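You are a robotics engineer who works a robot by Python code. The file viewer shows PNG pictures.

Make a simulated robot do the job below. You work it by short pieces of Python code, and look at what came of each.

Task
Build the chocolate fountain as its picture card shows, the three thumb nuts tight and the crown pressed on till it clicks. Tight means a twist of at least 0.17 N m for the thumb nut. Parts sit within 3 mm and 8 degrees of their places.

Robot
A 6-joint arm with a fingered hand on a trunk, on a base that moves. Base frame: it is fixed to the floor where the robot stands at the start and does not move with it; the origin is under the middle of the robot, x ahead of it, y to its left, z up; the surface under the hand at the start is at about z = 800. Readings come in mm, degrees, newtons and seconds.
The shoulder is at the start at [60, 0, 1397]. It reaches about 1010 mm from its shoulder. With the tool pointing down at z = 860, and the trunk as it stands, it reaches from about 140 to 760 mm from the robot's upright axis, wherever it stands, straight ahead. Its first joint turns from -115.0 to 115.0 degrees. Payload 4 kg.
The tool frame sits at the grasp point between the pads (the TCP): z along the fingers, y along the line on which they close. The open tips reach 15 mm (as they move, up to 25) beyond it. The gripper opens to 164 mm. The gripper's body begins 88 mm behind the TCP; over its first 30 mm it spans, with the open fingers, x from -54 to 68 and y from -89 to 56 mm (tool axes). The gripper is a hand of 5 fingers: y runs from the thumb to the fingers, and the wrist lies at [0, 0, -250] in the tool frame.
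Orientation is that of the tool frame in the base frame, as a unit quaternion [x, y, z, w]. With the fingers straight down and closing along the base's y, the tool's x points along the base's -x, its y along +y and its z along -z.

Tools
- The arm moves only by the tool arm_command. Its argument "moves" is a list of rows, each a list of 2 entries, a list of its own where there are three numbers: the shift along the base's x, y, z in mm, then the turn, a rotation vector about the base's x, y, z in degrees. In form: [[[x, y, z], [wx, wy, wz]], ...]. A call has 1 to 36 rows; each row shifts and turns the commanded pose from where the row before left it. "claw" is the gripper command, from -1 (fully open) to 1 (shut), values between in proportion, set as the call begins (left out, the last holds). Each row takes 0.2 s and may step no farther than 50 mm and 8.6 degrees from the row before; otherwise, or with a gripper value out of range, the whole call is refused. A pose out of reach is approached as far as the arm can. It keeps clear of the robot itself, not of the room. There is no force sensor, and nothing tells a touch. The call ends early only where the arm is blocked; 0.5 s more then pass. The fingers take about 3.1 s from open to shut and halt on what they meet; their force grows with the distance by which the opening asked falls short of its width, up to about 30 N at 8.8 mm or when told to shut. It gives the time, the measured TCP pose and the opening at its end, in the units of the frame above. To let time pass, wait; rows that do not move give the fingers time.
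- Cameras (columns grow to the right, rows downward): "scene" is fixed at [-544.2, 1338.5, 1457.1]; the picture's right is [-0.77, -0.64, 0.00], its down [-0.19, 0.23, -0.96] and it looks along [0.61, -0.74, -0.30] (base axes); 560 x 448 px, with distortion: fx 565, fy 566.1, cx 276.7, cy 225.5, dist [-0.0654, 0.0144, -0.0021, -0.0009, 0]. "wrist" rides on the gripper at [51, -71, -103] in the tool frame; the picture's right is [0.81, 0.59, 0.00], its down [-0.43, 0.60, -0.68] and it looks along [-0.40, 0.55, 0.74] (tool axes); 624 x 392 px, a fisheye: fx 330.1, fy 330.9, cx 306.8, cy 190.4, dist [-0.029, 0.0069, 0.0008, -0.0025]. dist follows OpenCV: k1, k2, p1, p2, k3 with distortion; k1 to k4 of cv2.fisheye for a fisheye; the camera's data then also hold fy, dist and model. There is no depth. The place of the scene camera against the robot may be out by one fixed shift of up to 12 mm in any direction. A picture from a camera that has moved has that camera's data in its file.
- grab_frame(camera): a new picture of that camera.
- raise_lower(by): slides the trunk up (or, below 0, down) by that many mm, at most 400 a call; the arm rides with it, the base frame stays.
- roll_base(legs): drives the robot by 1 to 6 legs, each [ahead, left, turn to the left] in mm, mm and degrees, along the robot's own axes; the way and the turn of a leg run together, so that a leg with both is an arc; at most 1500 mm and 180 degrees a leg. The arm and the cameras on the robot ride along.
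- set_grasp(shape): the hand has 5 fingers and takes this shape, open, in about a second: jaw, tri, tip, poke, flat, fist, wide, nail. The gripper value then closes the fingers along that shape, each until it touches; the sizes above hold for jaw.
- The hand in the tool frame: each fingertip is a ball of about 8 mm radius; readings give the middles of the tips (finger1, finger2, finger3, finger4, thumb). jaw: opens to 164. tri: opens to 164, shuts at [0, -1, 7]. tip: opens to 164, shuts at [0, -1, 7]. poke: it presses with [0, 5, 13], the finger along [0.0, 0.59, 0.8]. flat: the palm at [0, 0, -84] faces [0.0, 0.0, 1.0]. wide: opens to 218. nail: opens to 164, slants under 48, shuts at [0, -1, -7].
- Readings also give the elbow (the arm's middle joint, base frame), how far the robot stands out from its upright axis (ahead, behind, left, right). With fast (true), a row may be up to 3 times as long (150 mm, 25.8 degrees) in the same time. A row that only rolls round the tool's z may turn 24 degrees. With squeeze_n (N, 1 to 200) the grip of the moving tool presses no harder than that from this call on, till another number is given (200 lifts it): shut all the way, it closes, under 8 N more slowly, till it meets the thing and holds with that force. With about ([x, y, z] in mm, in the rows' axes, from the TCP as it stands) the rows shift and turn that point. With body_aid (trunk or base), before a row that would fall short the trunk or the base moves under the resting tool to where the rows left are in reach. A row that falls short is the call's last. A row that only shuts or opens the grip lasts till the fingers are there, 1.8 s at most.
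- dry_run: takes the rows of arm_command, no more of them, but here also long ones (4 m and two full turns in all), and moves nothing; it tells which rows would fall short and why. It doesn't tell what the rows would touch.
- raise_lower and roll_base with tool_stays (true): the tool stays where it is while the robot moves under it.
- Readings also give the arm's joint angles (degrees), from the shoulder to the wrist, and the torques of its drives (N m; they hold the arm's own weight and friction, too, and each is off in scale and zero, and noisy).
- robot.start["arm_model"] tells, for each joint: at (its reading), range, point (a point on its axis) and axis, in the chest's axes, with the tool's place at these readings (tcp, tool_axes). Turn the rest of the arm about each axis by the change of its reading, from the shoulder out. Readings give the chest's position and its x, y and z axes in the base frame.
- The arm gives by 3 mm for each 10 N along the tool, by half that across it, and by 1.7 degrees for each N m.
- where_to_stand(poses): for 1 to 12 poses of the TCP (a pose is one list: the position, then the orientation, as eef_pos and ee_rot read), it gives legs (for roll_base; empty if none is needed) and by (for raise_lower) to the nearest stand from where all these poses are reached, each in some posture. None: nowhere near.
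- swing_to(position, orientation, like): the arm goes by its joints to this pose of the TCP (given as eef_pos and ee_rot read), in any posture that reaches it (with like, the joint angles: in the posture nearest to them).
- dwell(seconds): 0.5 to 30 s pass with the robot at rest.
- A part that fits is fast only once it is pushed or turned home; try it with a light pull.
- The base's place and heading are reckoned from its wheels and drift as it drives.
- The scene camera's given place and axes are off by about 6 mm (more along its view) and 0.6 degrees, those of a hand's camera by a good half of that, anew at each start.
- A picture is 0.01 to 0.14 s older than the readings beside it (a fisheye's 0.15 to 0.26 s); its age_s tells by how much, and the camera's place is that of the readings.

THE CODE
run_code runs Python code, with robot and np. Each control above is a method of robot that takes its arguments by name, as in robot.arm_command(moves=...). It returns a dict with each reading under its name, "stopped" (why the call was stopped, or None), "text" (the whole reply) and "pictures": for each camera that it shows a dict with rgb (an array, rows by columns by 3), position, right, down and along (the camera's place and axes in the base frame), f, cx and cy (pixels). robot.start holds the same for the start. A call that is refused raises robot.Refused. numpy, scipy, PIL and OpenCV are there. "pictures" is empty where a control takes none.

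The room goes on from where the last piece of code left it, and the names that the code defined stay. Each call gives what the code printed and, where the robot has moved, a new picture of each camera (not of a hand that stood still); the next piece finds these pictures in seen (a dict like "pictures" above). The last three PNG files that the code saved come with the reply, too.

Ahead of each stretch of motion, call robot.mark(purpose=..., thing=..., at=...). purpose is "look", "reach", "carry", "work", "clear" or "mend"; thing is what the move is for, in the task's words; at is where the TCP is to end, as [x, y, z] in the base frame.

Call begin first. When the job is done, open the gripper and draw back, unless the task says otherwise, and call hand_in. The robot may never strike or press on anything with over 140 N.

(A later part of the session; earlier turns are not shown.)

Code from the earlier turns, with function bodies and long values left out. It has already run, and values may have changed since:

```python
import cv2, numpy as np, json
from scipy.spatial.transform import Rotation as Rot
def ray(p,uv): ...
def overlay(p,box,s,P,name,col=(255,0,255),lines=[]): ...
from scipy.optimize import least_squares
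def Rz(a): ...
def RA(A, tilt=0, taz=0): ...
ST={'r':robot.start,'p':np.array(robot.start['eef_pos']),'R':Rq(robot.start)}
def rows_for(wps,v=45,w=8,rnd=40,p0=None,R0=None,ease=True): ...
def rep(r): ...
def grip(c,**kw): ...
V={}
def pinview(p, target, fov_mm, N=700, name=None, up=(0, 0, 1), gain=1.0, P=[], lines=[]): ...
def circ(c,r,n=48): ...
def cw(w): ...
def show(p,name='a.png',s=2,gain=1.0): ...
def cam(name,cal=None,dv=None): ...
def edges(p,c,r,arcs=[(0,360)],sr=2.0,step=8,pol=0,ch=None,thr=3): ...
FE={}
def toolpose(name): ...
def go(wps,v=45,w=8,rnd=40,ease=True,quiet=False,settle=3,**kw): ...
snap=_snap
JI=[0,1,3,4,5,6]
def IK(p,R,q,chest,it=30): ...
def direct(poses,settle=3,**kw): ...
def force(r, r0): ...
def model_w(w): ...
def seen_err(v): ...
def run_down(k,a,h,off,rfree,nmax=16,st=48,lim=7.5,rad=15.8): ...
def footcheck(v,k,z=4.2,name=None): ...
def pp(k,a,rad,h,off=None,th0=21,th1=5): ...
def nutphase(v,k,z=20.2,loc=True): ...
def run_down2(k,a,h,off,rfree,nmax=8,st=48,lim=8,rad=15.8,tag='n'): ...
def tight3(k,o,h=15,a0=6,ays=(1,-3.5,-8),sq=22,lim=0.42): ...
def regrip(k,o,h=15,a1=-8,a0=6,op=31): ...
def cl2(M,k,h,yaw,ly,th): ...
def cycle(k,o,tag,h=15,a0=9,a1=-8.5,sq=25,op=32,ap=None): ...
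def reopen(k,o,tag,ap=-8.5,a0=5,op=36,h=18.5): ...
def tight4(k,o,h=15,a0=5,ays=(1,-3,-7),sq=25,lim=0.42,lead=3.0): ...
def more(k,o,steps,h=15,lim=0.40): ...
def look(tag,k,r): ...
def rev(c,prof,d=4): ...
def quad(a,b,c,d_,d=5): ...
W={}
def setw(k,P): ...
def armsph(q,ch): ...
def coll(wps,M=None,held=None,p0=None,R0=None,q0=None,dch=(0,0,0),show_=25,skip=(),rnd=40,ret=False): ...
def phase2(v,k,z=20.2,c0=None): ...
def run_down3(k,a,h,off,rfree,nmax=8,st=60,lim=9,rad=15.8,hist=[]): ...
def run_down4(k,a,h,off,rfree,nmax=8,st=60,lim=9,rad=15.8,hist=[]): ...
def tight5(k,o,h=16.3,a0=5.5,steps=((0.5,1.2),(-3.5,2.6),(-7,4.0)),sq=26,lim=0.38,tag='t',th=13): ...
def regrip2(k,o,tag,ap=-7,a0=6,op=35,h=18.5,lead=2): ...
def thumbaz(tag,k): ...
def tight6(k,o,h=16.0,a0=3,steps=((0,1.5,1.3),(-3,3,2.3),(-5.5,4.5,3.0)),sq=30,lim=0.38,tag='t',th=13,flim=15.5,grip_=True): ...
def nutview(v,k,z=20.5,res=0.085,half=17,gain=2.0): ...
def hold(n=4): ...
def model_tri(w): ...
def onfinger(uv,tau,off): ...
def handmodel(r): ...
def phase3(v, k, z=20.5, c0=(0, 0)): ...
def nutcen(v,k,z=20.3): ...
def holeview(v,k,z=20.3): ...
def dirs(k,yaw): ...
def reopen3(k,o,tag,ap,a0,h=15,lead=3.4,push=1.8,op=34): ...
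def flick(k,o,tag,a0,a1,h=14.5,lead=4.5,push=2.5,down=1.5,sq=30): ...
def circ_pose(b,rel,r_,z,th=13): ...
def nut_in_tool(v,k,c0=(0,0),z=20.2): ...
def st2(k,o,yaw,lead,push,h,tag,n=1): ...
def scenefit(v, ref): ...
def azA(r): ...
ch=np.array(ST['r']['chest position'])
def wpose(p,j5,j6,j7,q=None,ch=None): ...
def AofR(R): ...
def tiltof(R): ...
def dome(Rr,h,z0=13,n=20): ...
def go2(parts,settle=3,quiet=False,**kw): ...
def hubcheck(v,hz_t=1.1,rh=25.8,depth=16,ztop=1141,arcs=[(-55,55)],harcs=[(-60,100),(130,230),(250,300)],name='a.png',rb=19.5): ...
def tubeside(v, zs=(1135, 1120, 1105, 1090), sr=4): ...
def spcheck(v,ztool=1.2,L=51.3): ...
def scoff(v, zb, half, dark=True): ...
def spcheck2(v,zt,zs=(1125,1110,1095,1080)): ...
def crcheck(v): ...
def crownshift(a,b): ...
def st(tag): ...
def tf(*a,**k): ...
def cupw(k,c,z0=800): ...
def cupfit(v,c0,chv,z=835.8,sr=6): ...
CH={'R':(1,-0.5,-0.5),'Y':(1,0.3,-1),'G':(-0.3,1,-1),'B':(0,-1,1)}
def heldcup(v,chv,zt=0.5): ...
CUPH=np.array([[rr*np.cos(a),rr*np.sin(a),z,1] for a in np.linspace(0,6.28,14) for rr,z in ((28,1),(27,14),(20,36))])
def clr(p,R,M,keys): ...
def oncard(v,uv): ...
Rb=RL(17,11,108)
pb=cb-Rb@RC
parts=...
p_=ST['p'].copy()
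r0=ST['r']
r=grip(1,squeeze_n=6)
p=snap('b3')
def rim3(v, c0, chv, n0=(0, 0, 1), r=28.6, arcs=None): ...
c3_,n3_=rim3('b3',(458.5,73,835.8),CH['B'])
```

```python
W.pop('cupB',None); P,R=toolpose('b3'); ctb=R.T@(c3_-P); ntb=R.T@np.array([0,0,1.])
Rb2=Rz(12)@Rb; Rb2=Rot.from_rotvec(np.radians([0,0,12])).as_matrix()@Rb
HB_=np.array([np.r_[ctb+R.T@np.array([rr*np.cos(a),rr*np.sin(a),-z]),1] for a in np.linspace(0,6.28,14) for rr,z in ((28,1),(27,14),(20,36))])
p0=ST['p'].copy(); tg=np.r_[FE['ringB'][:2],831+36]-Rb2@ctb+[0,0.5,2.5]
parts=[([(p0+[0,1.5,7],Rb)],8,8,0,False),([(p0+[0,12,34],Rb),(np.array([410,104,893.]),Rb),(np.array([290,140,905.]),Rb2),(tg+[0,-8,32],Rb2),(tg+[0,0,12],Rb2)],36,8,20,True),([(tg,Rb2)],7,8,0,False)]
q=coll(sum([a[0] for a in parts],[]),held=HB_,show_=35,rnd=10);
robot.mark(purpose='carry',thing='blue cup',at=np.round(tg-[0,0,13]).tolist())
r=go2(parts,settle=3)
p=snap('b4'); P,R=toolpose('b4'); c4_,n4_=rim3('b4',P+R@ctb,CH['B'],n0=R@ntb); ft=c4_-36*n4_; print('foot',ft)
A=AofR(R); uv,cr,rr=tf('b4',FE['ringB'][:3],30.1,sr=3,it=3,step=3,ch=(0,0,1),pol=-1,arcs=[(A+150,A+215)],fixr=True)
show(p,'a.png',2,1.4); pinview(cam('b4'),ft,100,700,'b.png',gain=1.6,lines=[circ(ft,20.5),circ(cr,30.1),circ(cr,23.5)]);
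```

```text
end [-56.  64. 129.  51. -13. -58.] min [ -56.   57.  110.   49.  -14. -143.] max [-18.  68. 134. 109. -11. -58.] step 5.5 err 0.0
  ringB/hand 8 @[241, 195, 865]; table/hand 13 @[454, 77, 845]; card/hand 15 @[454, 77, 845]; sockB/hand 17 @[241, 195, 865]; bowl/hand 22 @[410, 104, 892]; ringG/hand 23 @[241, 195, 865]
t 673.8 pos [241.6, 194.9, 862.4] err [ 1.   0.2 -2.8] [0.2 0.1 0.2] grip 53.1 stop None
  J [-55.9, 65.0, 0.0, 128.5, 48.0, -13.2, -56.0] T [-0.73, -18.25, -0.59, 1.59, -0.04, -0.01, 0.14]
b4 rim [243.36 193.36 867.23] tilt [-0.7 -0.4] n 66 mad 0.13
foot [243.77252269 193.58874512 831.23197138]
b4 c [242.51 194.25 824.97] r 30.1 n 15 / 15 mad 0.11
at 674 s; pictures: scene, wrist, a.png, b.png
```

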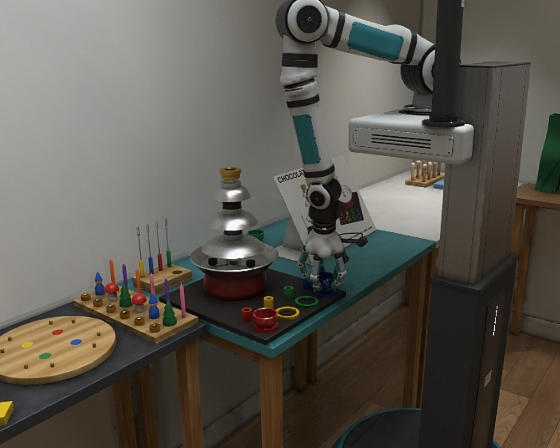

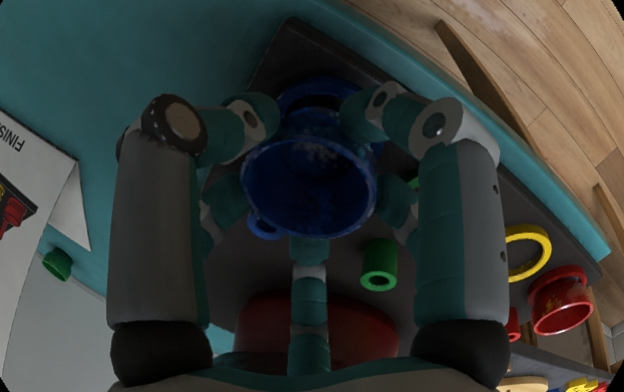

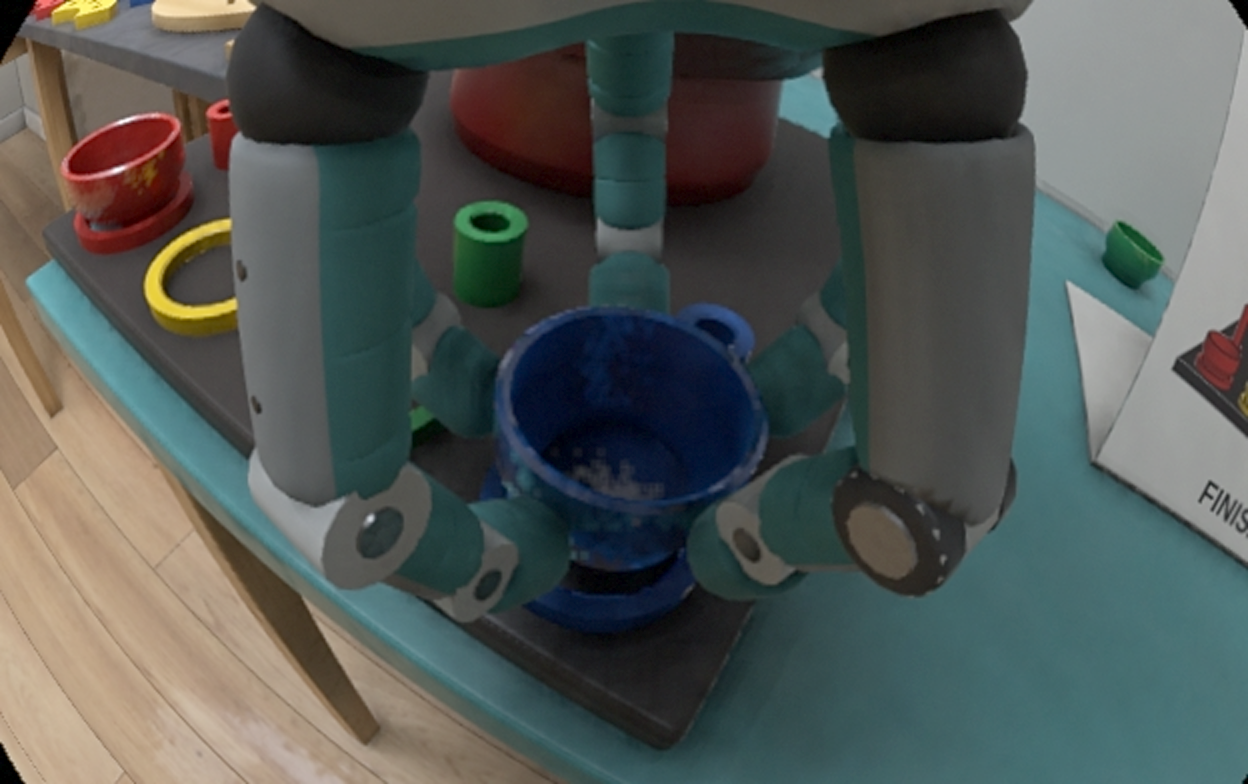

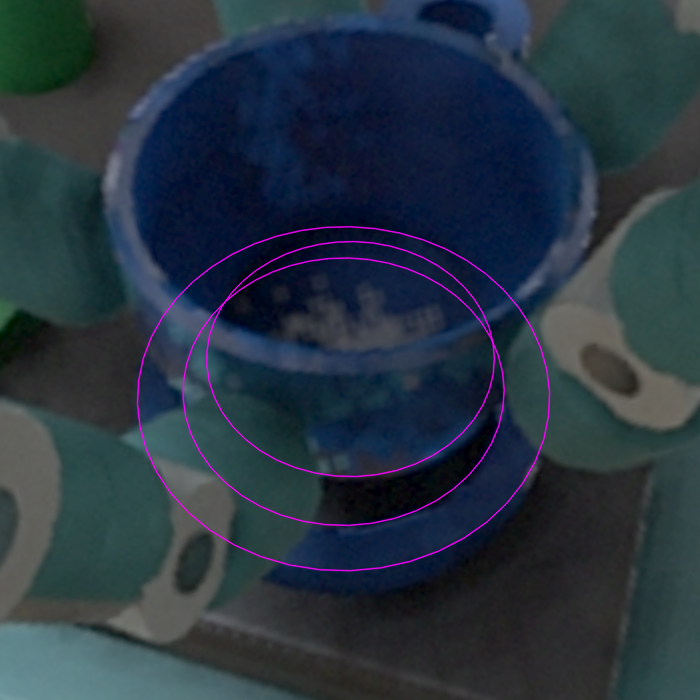

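```python
r0=ST['r']; p_=ST['p'].copy(); o=np.array([-0.6,0.3,0])
r=direct([(p_+o+[0,0,-3],Rb2),(p_+o+[0,0,-7],Rb2),(p_+o+[0,0,-11],Rb2),(p_+o+[0,0,-13.6],Rb2)],settle=1); print(force(r,r0))
p=snap('b5'); P,R=toolpose('b5'); c5_,n5_=rim3('b5',P+R@ctb,CH['B'],n0=R@ntb)
if c5_[2]<856.5:
    robot.mark(purpose='clear',thing='blue cup',at=[242,195,900])
    r=direct([(ST['p'],Rb2)],settle=1,claw=cw(74),quiet=True)
    p=snap('b6'); c6_,n6_=rim3('b6',c5_,CH['B']); uv,cr,rr=tf('b6',FE['ringB'][:3],30.1,sr=3,it=3,step=3,ch=(0,0,1),pol=-1,arcs=[(A+150,A+225)],fixr=True)
    pinview(cam('b6'),c6_+[0,0,-25],100,700,'b.png',gain=1.6,lines=[circ(c6_,28.6),circ(cr,rr)]);
cupw('cupBp',(242.5,194.5),818)
p_=ST['p'].copy(); Rgc=RA(-45)
parts=[([(p_+[0,0,32],Rb2)],25,8,0,False),([(np.array([275,160,915.]),RA(22)),(np.array([345,100,975.]),RA(8)),(np.array([470,80,1125.]),RA(-15)),(np.array([670,-25,1130.]),Rgc),(np.array([698,-46,1020.]),Rgc),(np.array([700,-47,866.]),Rgc)],46,7,35,True)]
q=coll(sum([a[0] for a in parts],[]),show_=55,M=model_w(74),rnd=20);
rows,poses=rows_for(parts[1][0],46,7,35,p0=parts[0][0][0][0],R0=Rb2); qq=np.array(ST['r']['joint angles'],float)
for P,R in poses[:9]:
    qq,e=IK(P,R,qq,ch); print(np.round(P),np.round(qq[JI]))
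```

```text
t 674.9 pos [240.5, 194.1, 848.4] err [ 0.5 -0.9 -3.2] [0.1 0.2 0.3] grip 53.1 stop None
  J [-56.1, 67.2, 0.0, 126.8, 46.3, -13.4, -54.2] T [0.97, -18.48, -0.58, -0.26, -0.03, -0.73, 0.05]
[-3.5  0.2  4.5]
b5 rim [242.08 194.55 854.92] tilt [-0.3 -0.1] n 67 mad 0.1
b6 rim [240.56 195.67 854.52] tilt [0.4 0.2] n 66 mad 0.11
b6 c [240.88 195.54 824.97] r 30.1 n 12 / 14 mad 0.07
end [ 4. 83. 58. -0. 40.  5.] min [-56.  25.  58.  -1. -13. -61.] max [  4.  83. 138.  53.  48.   6.] step 9.3 err 0.0
  cupBp/hand 7 @[240, 195, 871]; sockB/hand 14 @[240, 195, 861]; ringG/hand 15 @[240, 195, 861]; ringB/hand 18 @[240, 195, 861]; cupG/hand 20 @[700, -47, 866]; wall/hand 21 @[700, -47, 866]; table/hand 38 @[240, 195, 861]; sockG/hand 39 @[240, 195, 861]; wall/arm 49 @[700, -47, 866]; card/hand 50 @[566, 29, 1127]; bowl/hand 53 @[251, 184, 893]
[249. 186. 892.] [-51.  60. 133.  39. -12. -50.]
[268. 168. 908.] [-40.  56. 136.  12. -12. -30.]
[291. 146. 929.] [-32.  52. 138.  -0. -10. -23.]
[319. 122. 953.] [-25.  47. 138.  -0.  -5. -24.]
[348. 103. 980.] [-19.  42. 138.   1.   0. -25.]
[ 376.   95. 1012.] [-16.  36. 136.   0.   7. -22.]
[ 404.   91. 1046.] [-14.  32. 134.   0.  14. -19.]
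[ 432.   86. 1080.] [-12.  28. 131.   0.  22. -15.]
[ 461.   80. 1112.] [-11.  25. 127.   0.  28. -12.]
at 677 s; pictures: scene, wrist, b.png
```

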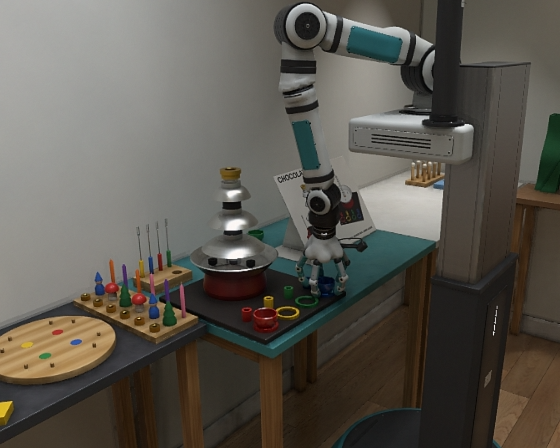

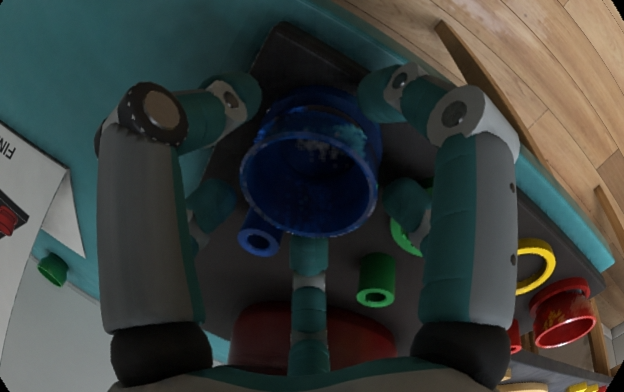

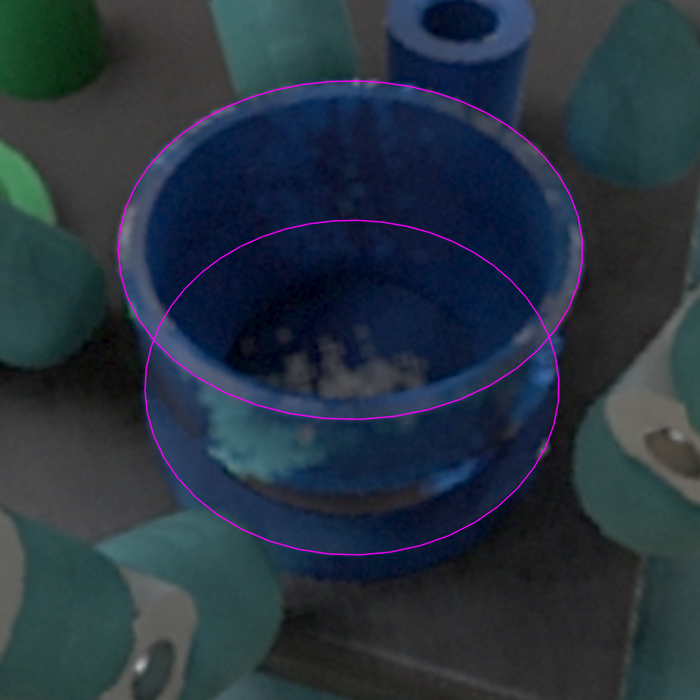

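```python
parts[0]=([(p_+[0,0,37],Rb2)],25,8,0,False)
parts[1][0][0]=(np.array([275,160,920.]),RA(22))
robot.mark(purpose='reach',thing='green cup',at=[700,-47,838])
r=go2(parts,settle=3)
cc,rc,P,R=cupfit('g1',(701,-48),CH['G'],sr=8); show(V['g1'],'b.png',2,1.3)
```

```text
t 682.0 pos [700.1, -46.6, 863.8] err [ 0.1  0.4 -2.2] [-0.2 -0.1  0.2] grip 72.8 stop None
  J [4.2, 82.3, 0.0, 58.8, -0.2, 38.7, 4.7] T [0.07, -28.65, -0.69, -6.64, -0.09, 0.03, 0.02]
g1 c [697.63 -47.98 835.8 ] r 28.75 n 40 / 40 mad 0.23
ring [700.2 -46.9 857.8] cup-ring [ -2.61  -1.04 -22.02] tool [-2.29 -1.16 28.52]
at 682 s; pictures: scene, wrist, a.png, b.png
```

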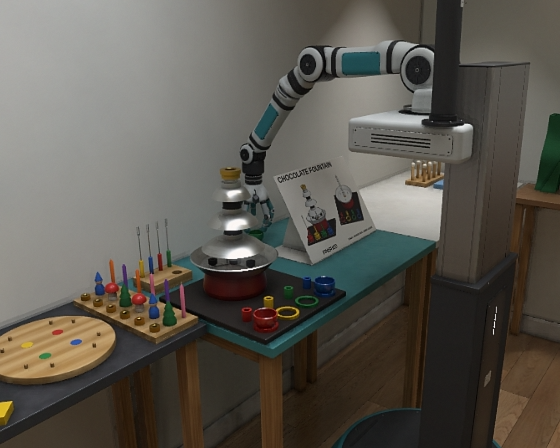

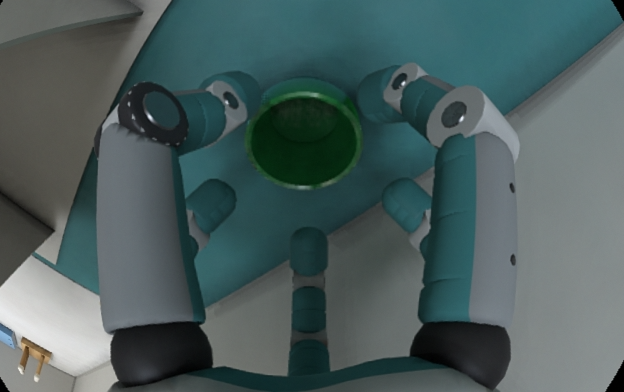

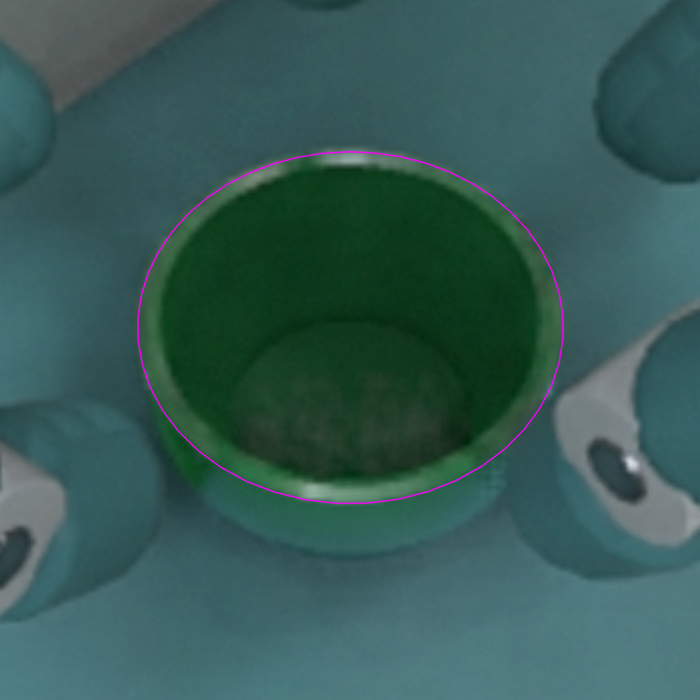

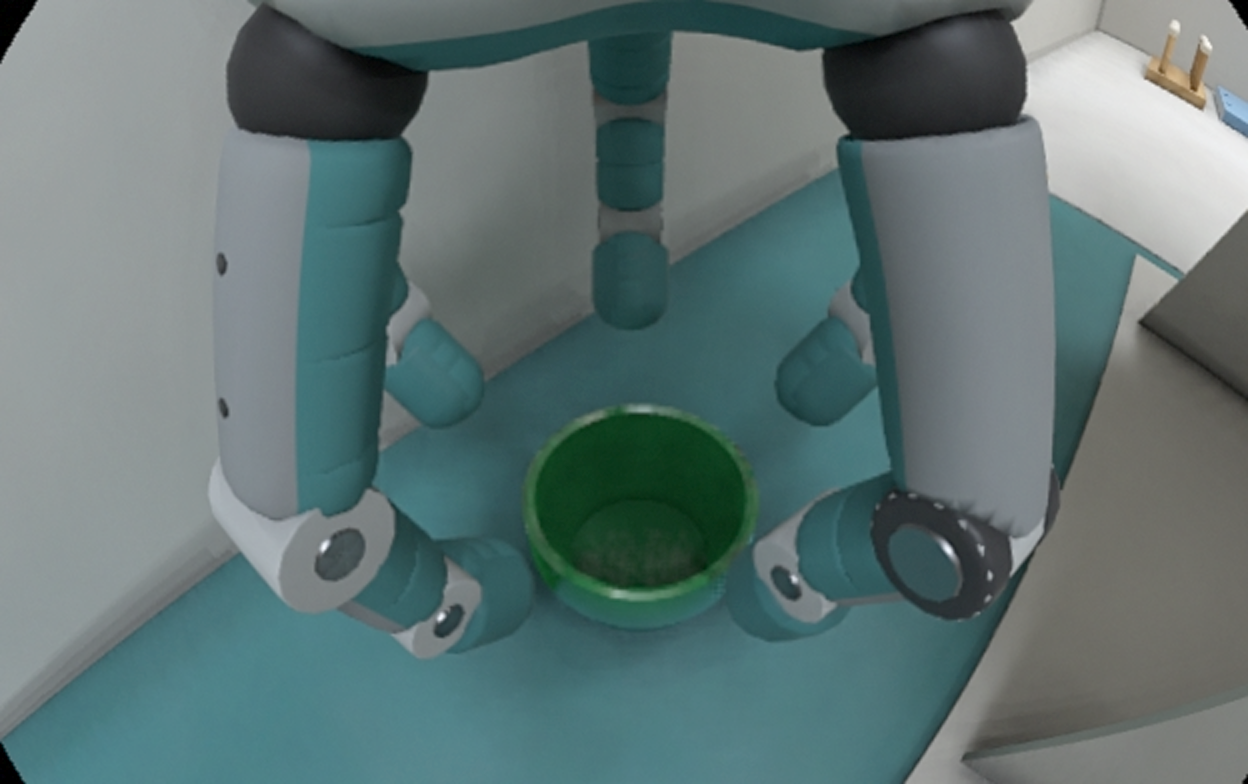

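```python
p_=ST['p'].copy()
r=go([(p_+[-3.2,-0.6,-12],Rgc),(p_+[-3.2,-0.6,-27.7],Rgc)],v=10,settle=1,rnd=5,quiet=True)
r=grip(1,squeeze_n=8)
p=snap('g2'); P,R=toolpose('g2'); c_,n_=rim3('g2',(697.6,-48,835.8),CH['G']); ctg=R.T@(c_-P); print(ctg); show(p,'a.png',2,1.3)
W.pop('cupG',None)
p0=ST['p'].copy(); tg=np.r_[FE['ringG'][:2],831+36]-Rgc@ctg+[-0.7,0.5,2.8]
parts=[([(p0+[0,0,6],Rgc)],8,8,0,False),([(p0+[-2,0,60],Rgc),(np.array([690,-42,1040.]),Rgc),(np.array([660,-15,1150.]),Rgc),(np.array([470,80,1150.]),Rgc),(np.array([335,120,975.]),Rgc),(np.array([255,235,915.]),Rgc),(tg+[0,-3,32],Rgc),(tg+[0,0,12],Rgc)],45,8,30,True),([(tg,Rgc)],7,8,0,False)]
q=coll(sum([a[0] for a in parts],[]),held=CUPH,show_=45,rnd=20);
```

```text
t 684.5 pos [697.0, -47.2, 836.5] err [ 0.2  0.4 -1.8] [-0.2 -0.1  0.2] grip 50.1 stop None
  J [4.4, 86.3, 0.0, 55.1, -0.2, 38.4, 4.5] T [-0.01, -27.12, -0.1, -6.86, -0.11, 0.03, 0.1]
  tips [[32.6, -11.7, 7.6], [20.5, 29.6, 7.3], [-20.8, 28.0, 7.4], [-32.9, -9.9, 5.9], [-0.1, -32.5, 7.4]]
g2 rim [699.65 -50.21 836.34] tilt [ 0.2 -0.7] n 67 mad 0.19
[-0.68763832  2.29030616  1.78512192]
end [-57.  62. 123.  -1.  -6.  67.] min [-57.  21.  57.  -1.  -6.   5.] max [  4.  85. 138.   2.  49.  67.] step 4.0 err 0.0
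  ringG/hand 10 @[239, 278, 872]; table/hand 11 @[697, -48, 848]; cupBp/hand 19 @[239, 278, 872]; sockG/hand 22 @[239, 278, 872]; wall/hand 27 @[697, -48, 848]; ringY/hand 31 @[239, 278, 872]; bowl/hand 33 @[239, 278, 872]; ringB/hand 34 @[239, 278, 872]; sockB/hand 42 @[262, 225, 920]
at 685 s; pictures: scene, wrist, a.png
```

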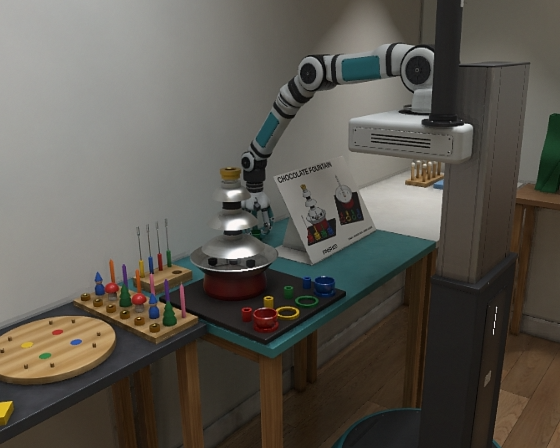

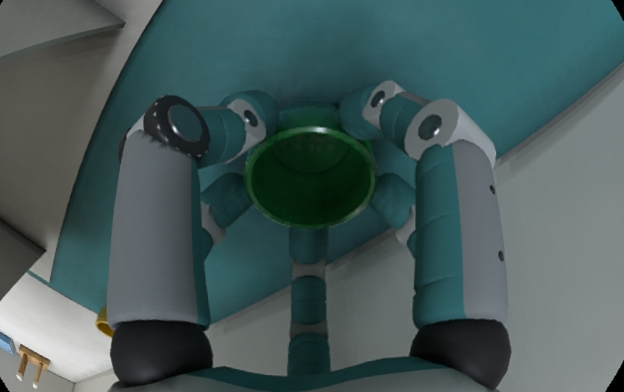

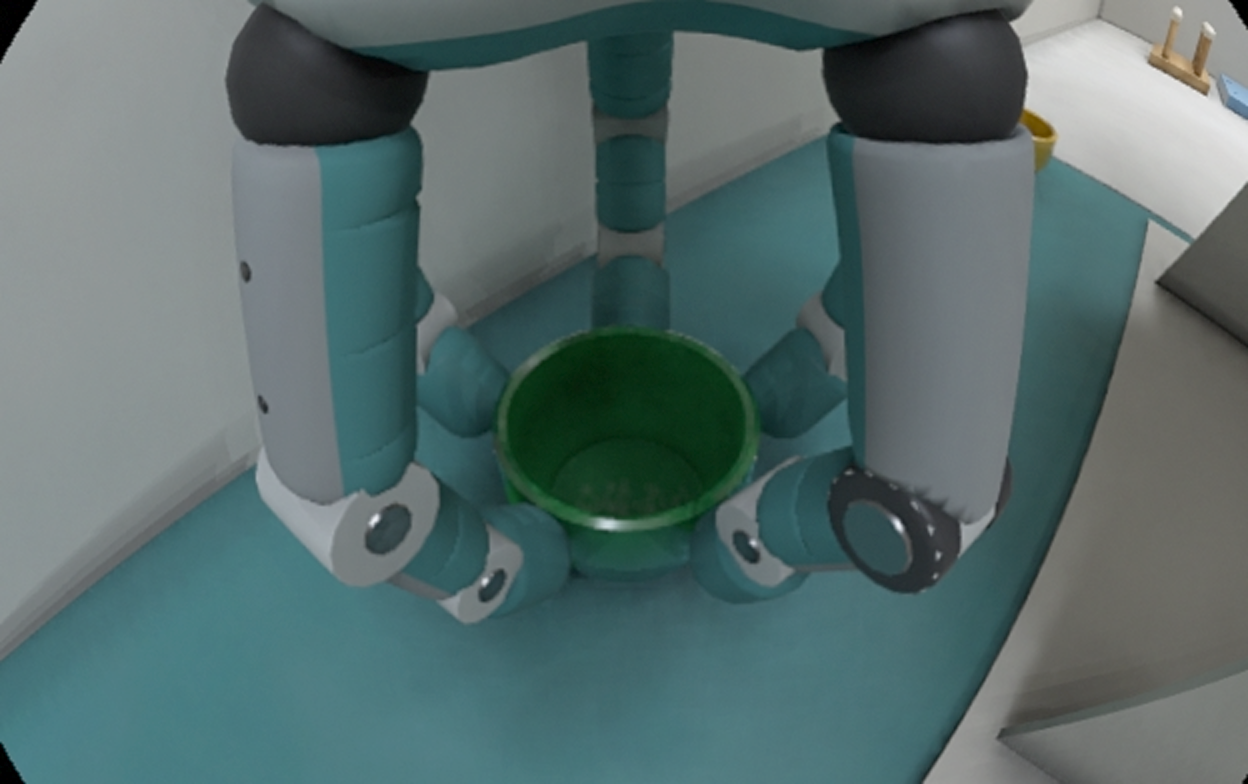

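```python
robot.mark(purpose='carry',thing='green cup',at=np.round(tg-[0,0,13]).tolist())
r=go2(parts,settle=3)
def ringcheck(v,col,ct,nt=None):
    p=snap(v); P,R=toolpose(v); c_,n_=rim3(v,P+R@ct,CH[col],n0=(0,0,1) if nt is None else R@nt); ft=c_-36*n_; A=AofR(R)
    chv={'R':(1,0,0),'Y':(1,0,0),'G':(0,1,0),'B':(0,0,1)}[col]
    uv,cr,rr=tf(v,np.r_[ft[:2],825.2],30.1,sr=3.5,it=3,step=2,ch=chv,pol=-1,arcs=[(A+150,A+210)],fixr=True)
    uv,ci,ri=tf(v,cr,23.9,sr=1.5,it=3,step=2,ch=chv,pol=1,arcs=[(A+152,A+208)],fixr=True)
    print('foot',np.round(ft,1),'ring-foot',np.round(cr-ft,2),np.round(ci-ft,2),'FE-foot',np.round(FE['ring'+col][:3]-ft,2))
    pinview(cam(v),ft,100,700,'b.png',gain=1.6,lines=[circ(ft,20.5),circ(cr,30.1),circ(cr,23.9)]); return cr-ft
d=ringcheck('g3','G',ctg); show(V['g3'],'a.png',2,1.4)
```

```text
t 690.6 pos [240.8, 276.5, 868.8] err [ 1.6 -1.4 -2.8] [-0.  -0.2  0.1] grip 49.9 stop None
  J [-56.8, 62.4, 0.0, 123.5, 0.4, -6.0, 65.2] T [-0.64, -19.18, -0.12, -0.51, -0.12, -0.01, 0.0]
g3 rim [241.01 279.15 868.16] tilt [-2.8  2.8] n 68 mad 0.18
g3 c [240.24 275.24 825.2 ] r 30.1 n 30 / 30 mad 0.08
g3 c [239.93 275.43 825.2 ] r 23.9 n 28 / 28 mad 0.22
foot [242.8 277.4 832.2] ring-foot [-2.51 -2.16 -7.04] [-2.82 -1.97 -7.04] FE-foot [-0.66 -1.05 -6.85]
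at 691 s; pictures: scene, wrist, b.png, a.png
```

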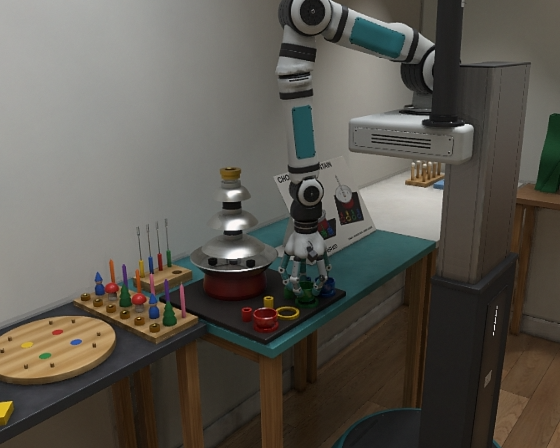

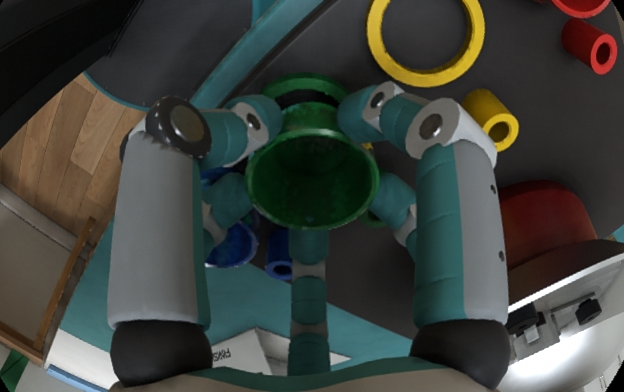

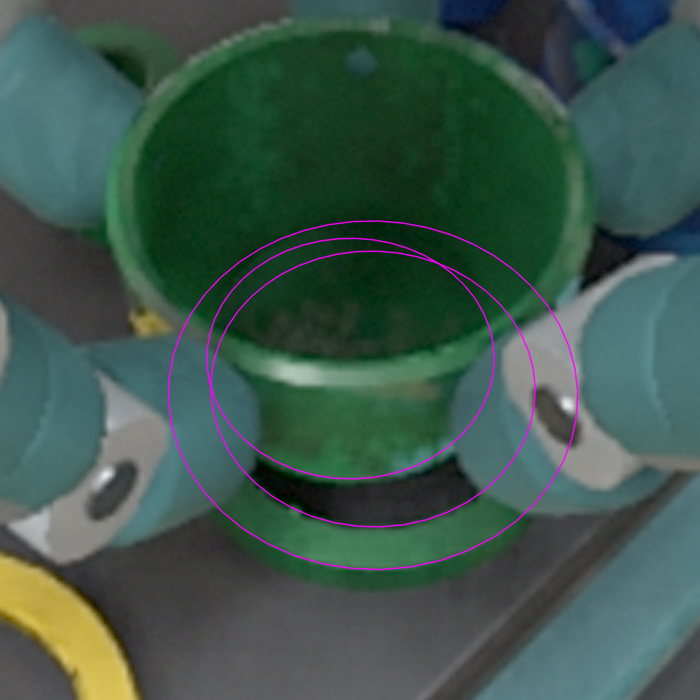

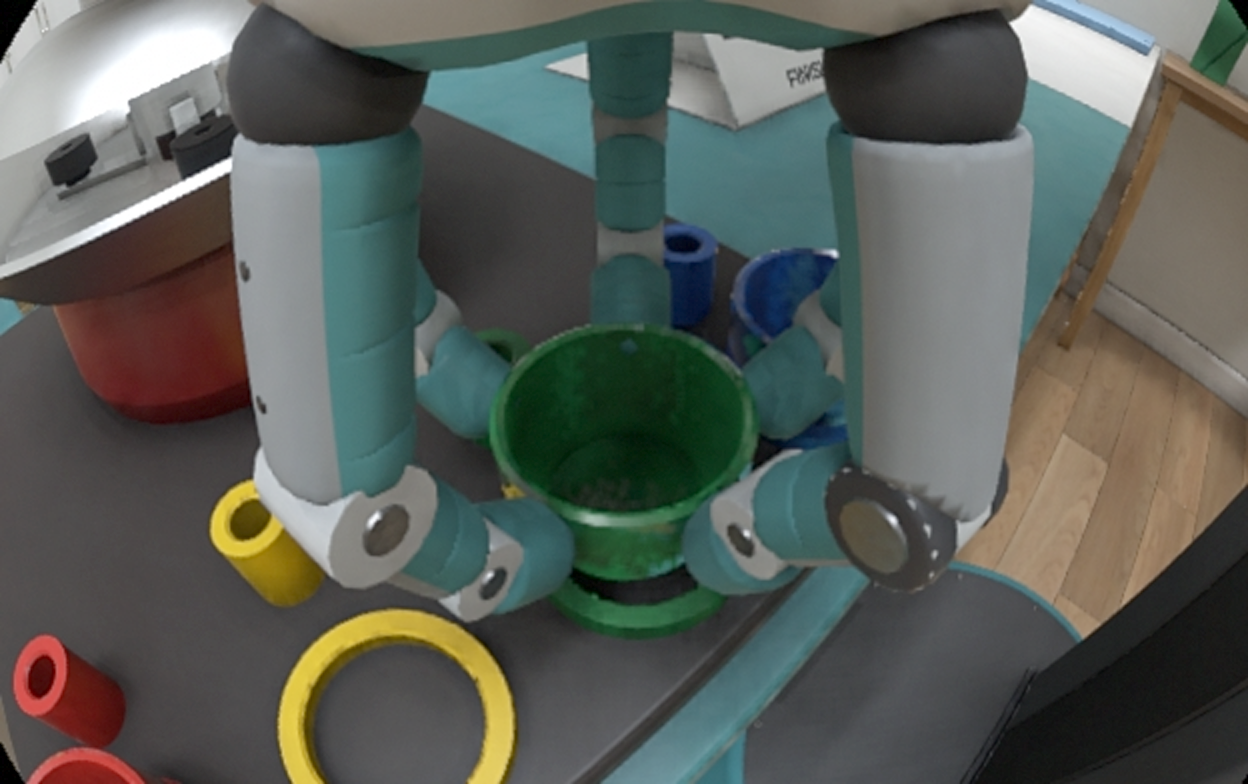

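```python
r0=ST['r']; p_=ST['p'].copy(); o=np.array([-1.6,-1.7,0])
r=direct([(p_+o+[0,0,-2],Rgc),(p_+o+[0,0,-6],Rgc),(p_+o+[0,0,-10],Rgc),(p_+o+[0,0,-13.8],Rgc)],settle=1); print(force(r,r0))
p=snap('g4'); P,R=toolpose('g4'); c5_=P+R@ctg; print(c5_); rim3('g4',c5_,CH['G']); A=AofR(R)
if c5_[2]<856.5:
    robot.mark(purpose='clear',thing='green cup',at=[240,277,900])
    r=direct([(ST['p'],Rgc)],settle=1,claw=cw(72),quiet=True)
    p=snap('g5'); c6_,n6_=rim3('g5',c5_,CH['G']); uv,cr,rr=tf('g5',np.r_[c6_[:2],825.2],30.1,sr=3,it=3,step=3,ch=(0,1,0),pol=-1,arcs=[(A+145,A+215)],fixr=True)
    pinview(cam('g5'),c6_+[0,0,-25],100,700,'b.png',gain=1.6,lines=[circ(c6_,28.6),circ(cr,rr)]);
cupw('cupGp',(241.5,276),818)
```

```text
t 691.7 pos [238.4, 276.5, 855.7] err [ 0.8  0.3 -2.1] [-0.2 -0.1  0.1] grip 49.9 stop None
  J [-56.9, 64.7, 0.0, 122.2, 0.4, -7.1, 65.3] T [0.0, -19.7, -0.83, -0.06, -0.17, 0.09, 0.05]
[-0.7  1.  -2.4]
[239.90152673 274.74353468 853.16049305]
g4 rim [239.5  276.05 854.61] tilt [-0.  1.] n 65 mad 0.18
g5 rim [238.91 276.81 854.04] tilt [-1.4  2.6] n 65 mad 0.26
g5 c [239.99 274.42 825.2 ] r 30.1 n 24 / 24 mad 0.08
at 693 s; pictures: scene, wrist, b.png
```

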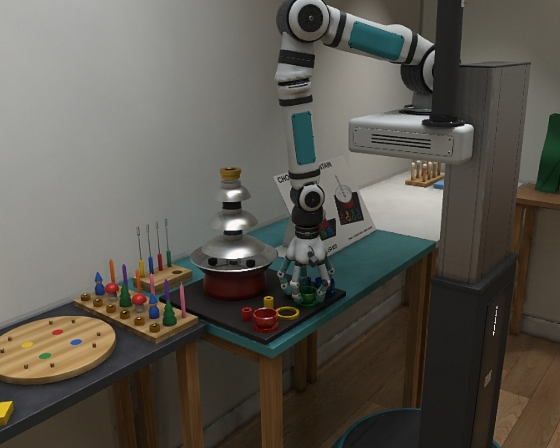

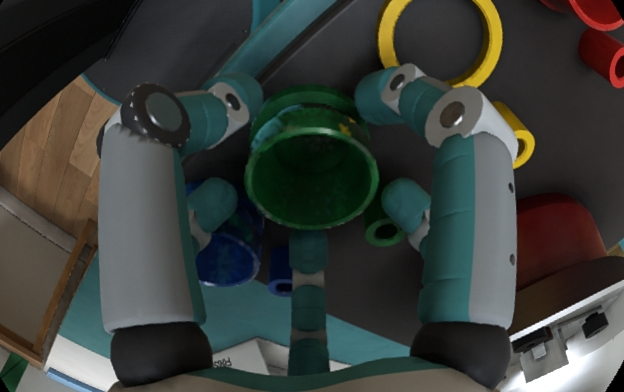

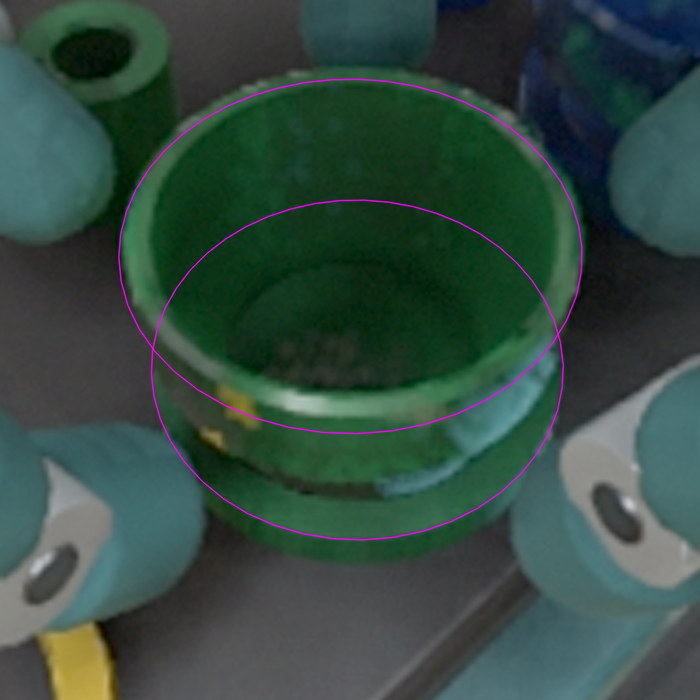

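```python
def dr(wps):
    rows=[];pp,RR=ST['p'],ST['R']
    for p,R in wps:
        p=np.array(p,float); rows.append([(p-pp).tolist(),np.degrees(Rot.from_matrix(R@RR.T).as_rotvec()).tolist()]); pp,RR=p,R
    return robot.dry_run(moves=rows)['text'].split('fingertips')[0]
for f in (100,):
    F_=np.array([f,0,0]); base=[((260,276,930),RA(-20))]
    for nm,ps in [('sockB',[(400,130,960),(302,194,950),(302,194,905)]),('sockG',[(400,130,960),(290,230,965),(303,275,950),(303,275,905)]),('ringY',[(400,130,960),(290,260,920),(242,357,900),(242,357,855)]),('forkY',[(600,100,1100),(706,441,1020),(706,441,897)]),('cupY',[(600,100,1100),(707,-344,1020),(707,-344,835)])]:
        print(f,nm,dr(base+[(np.array(p)-F_,RA(0)) for p in ps]))
```

```text
100 sockB would fall short: row 3 (row 3: the arm would meet the robot's body; short by 5.0 mm and 0.0 degrees; another posture of the arm reaches the last pose; with body_aid the robot looks for a place from which the rows are in reach)

100 sockG would fall short: row 3 (row 3: the arm would meet the robot's body; short by 22.0 mm and 0.0 degrees; another posture of the arm reaches the last pose; with body_aid the robot looks for a place from which the rows are in reach)

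100 ringY every row is in reach

100 forkY every row is in reach

100 cupY every row is in reach
at 693 s; pictures: scene, wrist
```

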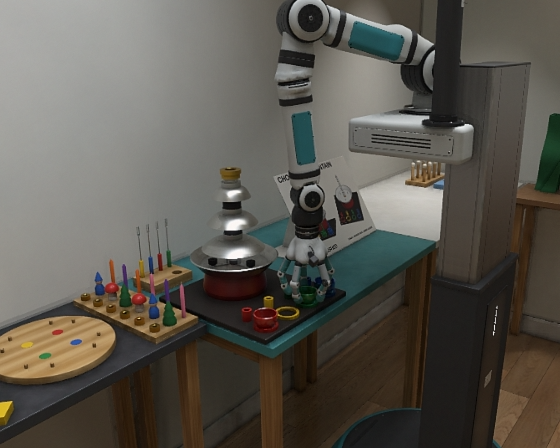

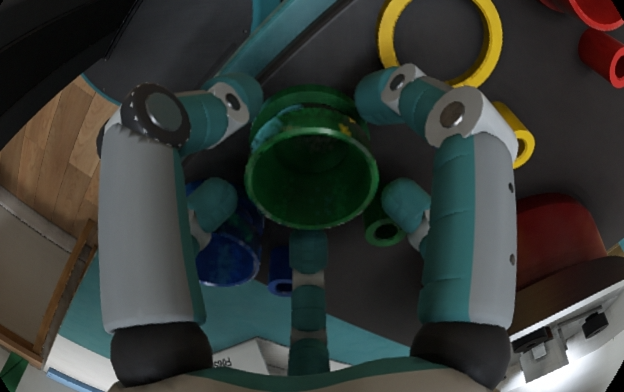

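```python
def rz(a): return Rot.from_rotvec([0,0,np.radians(a)]).as_matrix()
tests=[('sockB',[(400,130,960),(302,194,950),(302,194,905)]),('sockG',[(400,130,960),(290,230,965),(303,275,950),(303,275,905)]),('ringY',[(400,130,960),(290,260,920),(242,357,900),(242,357,855)]),('forkY',[(600,100,1100),(709,443,1020),(709,443,896)]),('cupY',[(600,100,1100),(710,-346,1020),(710,-346,834)])]
for bx,by,th in ((90,0,0),(80,0,0),(90,8,10),(92,0,14),(85,10,14)):
    out=[]
    for nm,ps in tests:
        t=dr([((260,276,930),RA(-20))]+[(rz(-th)@(np.array(p)-[bx,by,0]),rz(-th)@RA(0)) for p in ps]); out.append(nm+': '+('ok' if 'every row' in t else t[17:95]))
    print((bx,by,th),' | '.join(out))
```

```text
(90, 0, 0) sockB: ok | sockG:  row 3 (row 3: the arm would meet the robot's body; short by 9.0 mm and 0.0 de | ringY: ok | forkY: ok | cupY: ok
(80, 0, 0) sockB: ok | sockG: ok | ringY: ok | forkY: ok | cupY: ok
(90, 8, 10) sockB: ok | sockG: ok | ringY: ok | forkY: ok | cupY: ok
(92, 0, 14) sockB: ok | sockG: ok | ringY: ok | forkY: ok | cupY: ok
(85, 10, 14) sockB: ok | sockG: ok | ringY: ok | forkY: ok | cupY: ok
at 693 s; pictures: scene, wrist
```

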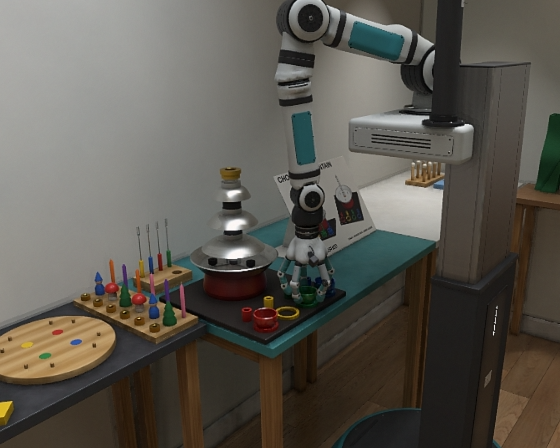

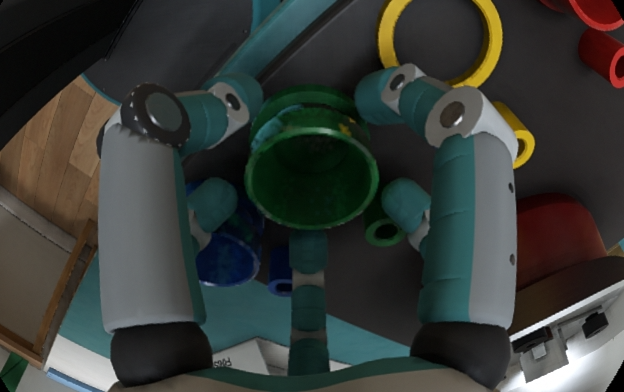

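```python
p_=ST['p'].copy()
parts=[([(p_+[0,0,30],Rgc)],25,8,0,False),([(np.array([258,240,920.]),Rgc),(np.array([340,100,990.]),RA(-52)),(np.array([430,-150,1135.]),RA(-65))],46,7,35,True)]
q=coll(sum([a[0] for a in parts],[]),show_=45,M=model_w(72),rnd=20)
robot.mark(purpose='reach',thing='yellow cup',at=[707,-344,838])
r=go2(parts,settle=1); h0=r['robot x, y, heading']; print(h0)
snap('y0'); pc,Rcmd=ST['p'].copy(),ST['R'].copy(); e0=pc-np.array(r['eef_pos'])
r=robot.roll_base(legs=[[90,0,10]]); ST['r']=r; print(r['text']); h1=r['robot x, y, heading']
Rt=rz(h1[2]-h0[2]); ST['p']=Rt@(pc-[h0[0],h0[1],0])+[h1[0],h1[1],0]; ST['R']=Rt@Rcmd; rep(r); print(e0)
ch=np.array(r['chest position'])
p=snap('y1'); show(p,'a.png',2,1.2)
```

```text
end [ 22.  21. 128.  -0.  31.   7.] min [-57.  21. 123.  -2.  -6.   7.] max [ 22.  63. 141.   1.  31.  66.] step 3.6 err 0.0
  cupGp/hand 5 @[238, 276, 868]; cupBp/hand 11 @[238, 276, 868]; sockG/hand 18 @[238, 276, 868]; ringY/hand 28 @[238, 276, 868]; ringG/hand 29 @[238, 276, 868]; bowl/hand 31 @[257, 242, 917]; ringB/hand 32 @[238, 276, 868]; sockB/hand 41 @[238, 276, 868]
t 696.7 pos [430.4, -151.6, 1135.1] err [ 0.4 -1.6  0.1] [ 0.3 -0.1  0.2] grip 71.0 stop None
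  J [22.5, 20.4, 0.0, 129.0, 0.6, 30.5, 5.8] T [0.0, -15.62, -0.72, -5.85, -0.1, 0.06, 0.04]
[1.4, -1.4, 0.1]
t: 698.4
eef_pos: [541.8, -65.5, 1133.4]
ee_rot: [0.813, 0.582, 0.001, -0.001]
grip_width: 71.0
shape: jaw
fingertips: [[42.1, -14.6, 6.4], [26.4, 35.5, 7.0], [-25.6, 35.1, 7.6], [-41.9, -14.1, 7.0], [-0.7, -43.7, 6.6]]
joint angles: [22.4, 20.6, 0.0, 128.9, 0.3, 30.4, 6.2]
joint torques: [-0.08, -16.25, 0.3, -5.37, 0.0, 0.14, -0.08]
elbow: [307.5, -16.7, 1715.8]
trunk travel left (down, up): [-925.0, 65.0]
robot x, y, heading: [87.8, 10.7, 10.1]
stands out: [512.0, 340.0, 308.0, 308.0]
chest position: [92.0, 8.4, 1396.8]
chest axes: [[0.9847, 0.174, -0.0015], [-0.174, 0.9847, -0.0003], [0.0014, 0.0005, 1.0]]
t 698.4 pos [541.8, -65.5, 1133.4] err [ 6.1 -4.3 -1.6] [ 0.2 -0.   0.2] grip 71.0 stop None
  J [22.4, 20.6, 0.0, 128.9, 0.3, 30.4, 6.2] T [-0.08, -16.25, 0.3, -5.37, 0.0, 0.14, -0.08]
[-0.4  1.6 -0.1]
at 698 s; pictures: scene, wrist, a.png
```

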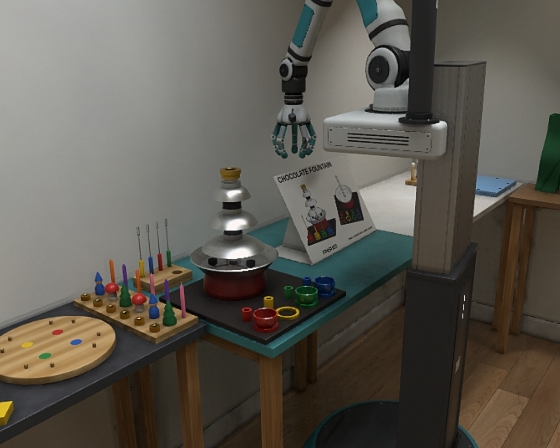

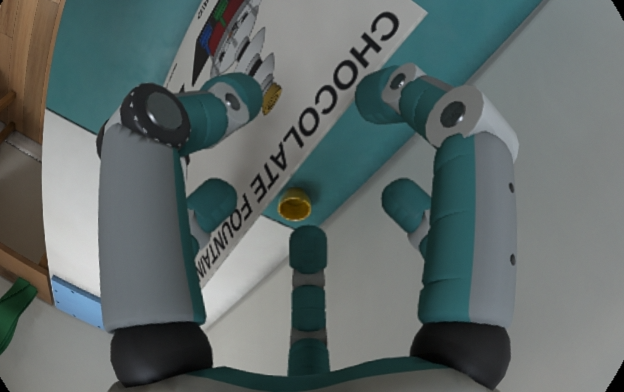

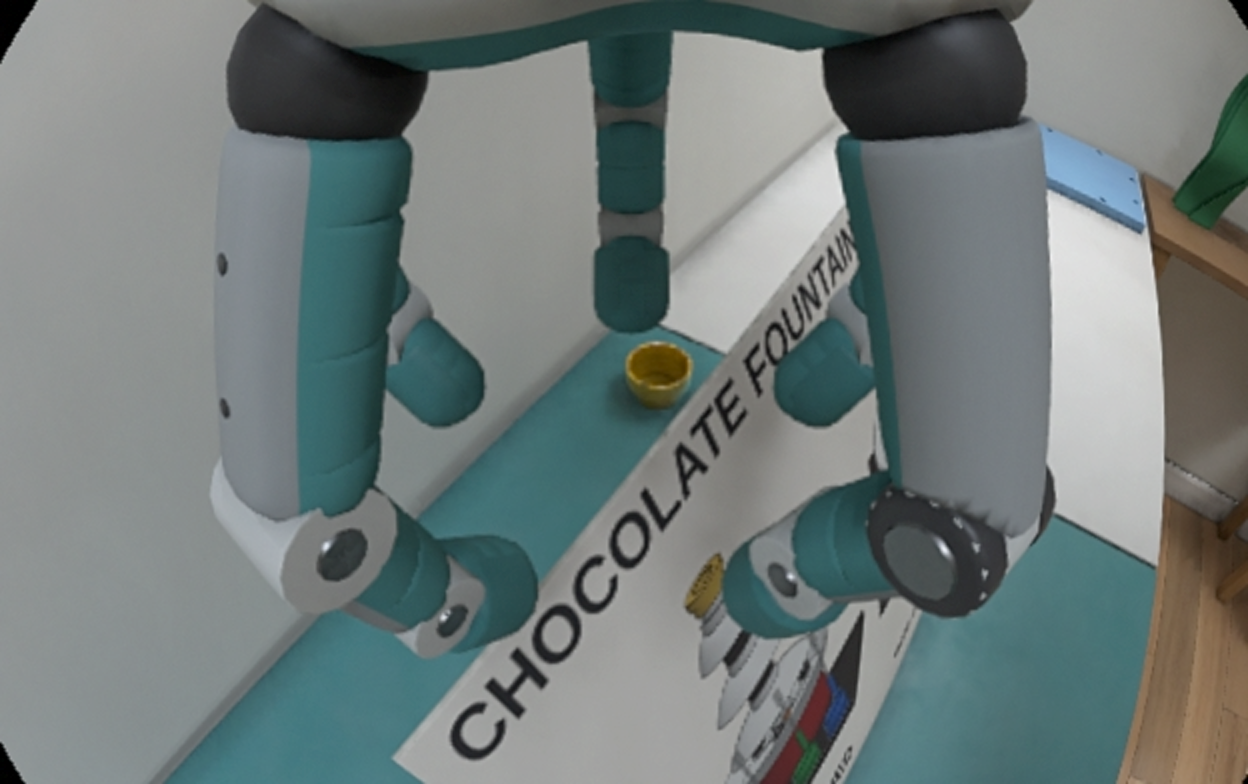

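```python
ST['p']=np.array(r['eef_pos'])+[0,1,1.8]; ST['R']=RA(-55)
uv,cc,rc=tf('y1',(707,-344,835.8),28.7,sr=10,it=4,step=6,ch=CH['Y'],pol=-1,arcs=[(-150,40)],fixr=True)
print(toolpose('y1')[0])
Lc=[np.linspace([559,20,1062],[571,-404,1062],30),np.linspace([413,19,800],[559,20,1062],20),np.linspace([789,-400,800],[789,200,800],30)]
overlay(cam('y1'),(100,0,524,392),2,[],'a.png',lines=Lc+[circ((707.4,-343.5,835.8),28.7)]);
```

```text
y1 c [ 707.61 -342.1   835.8 ] r 28.7 n 30 / 32 mad 0.28
[ 541.38477762  -65.4846218  1134.50946731]
at 698 s; pictures: a.png
```

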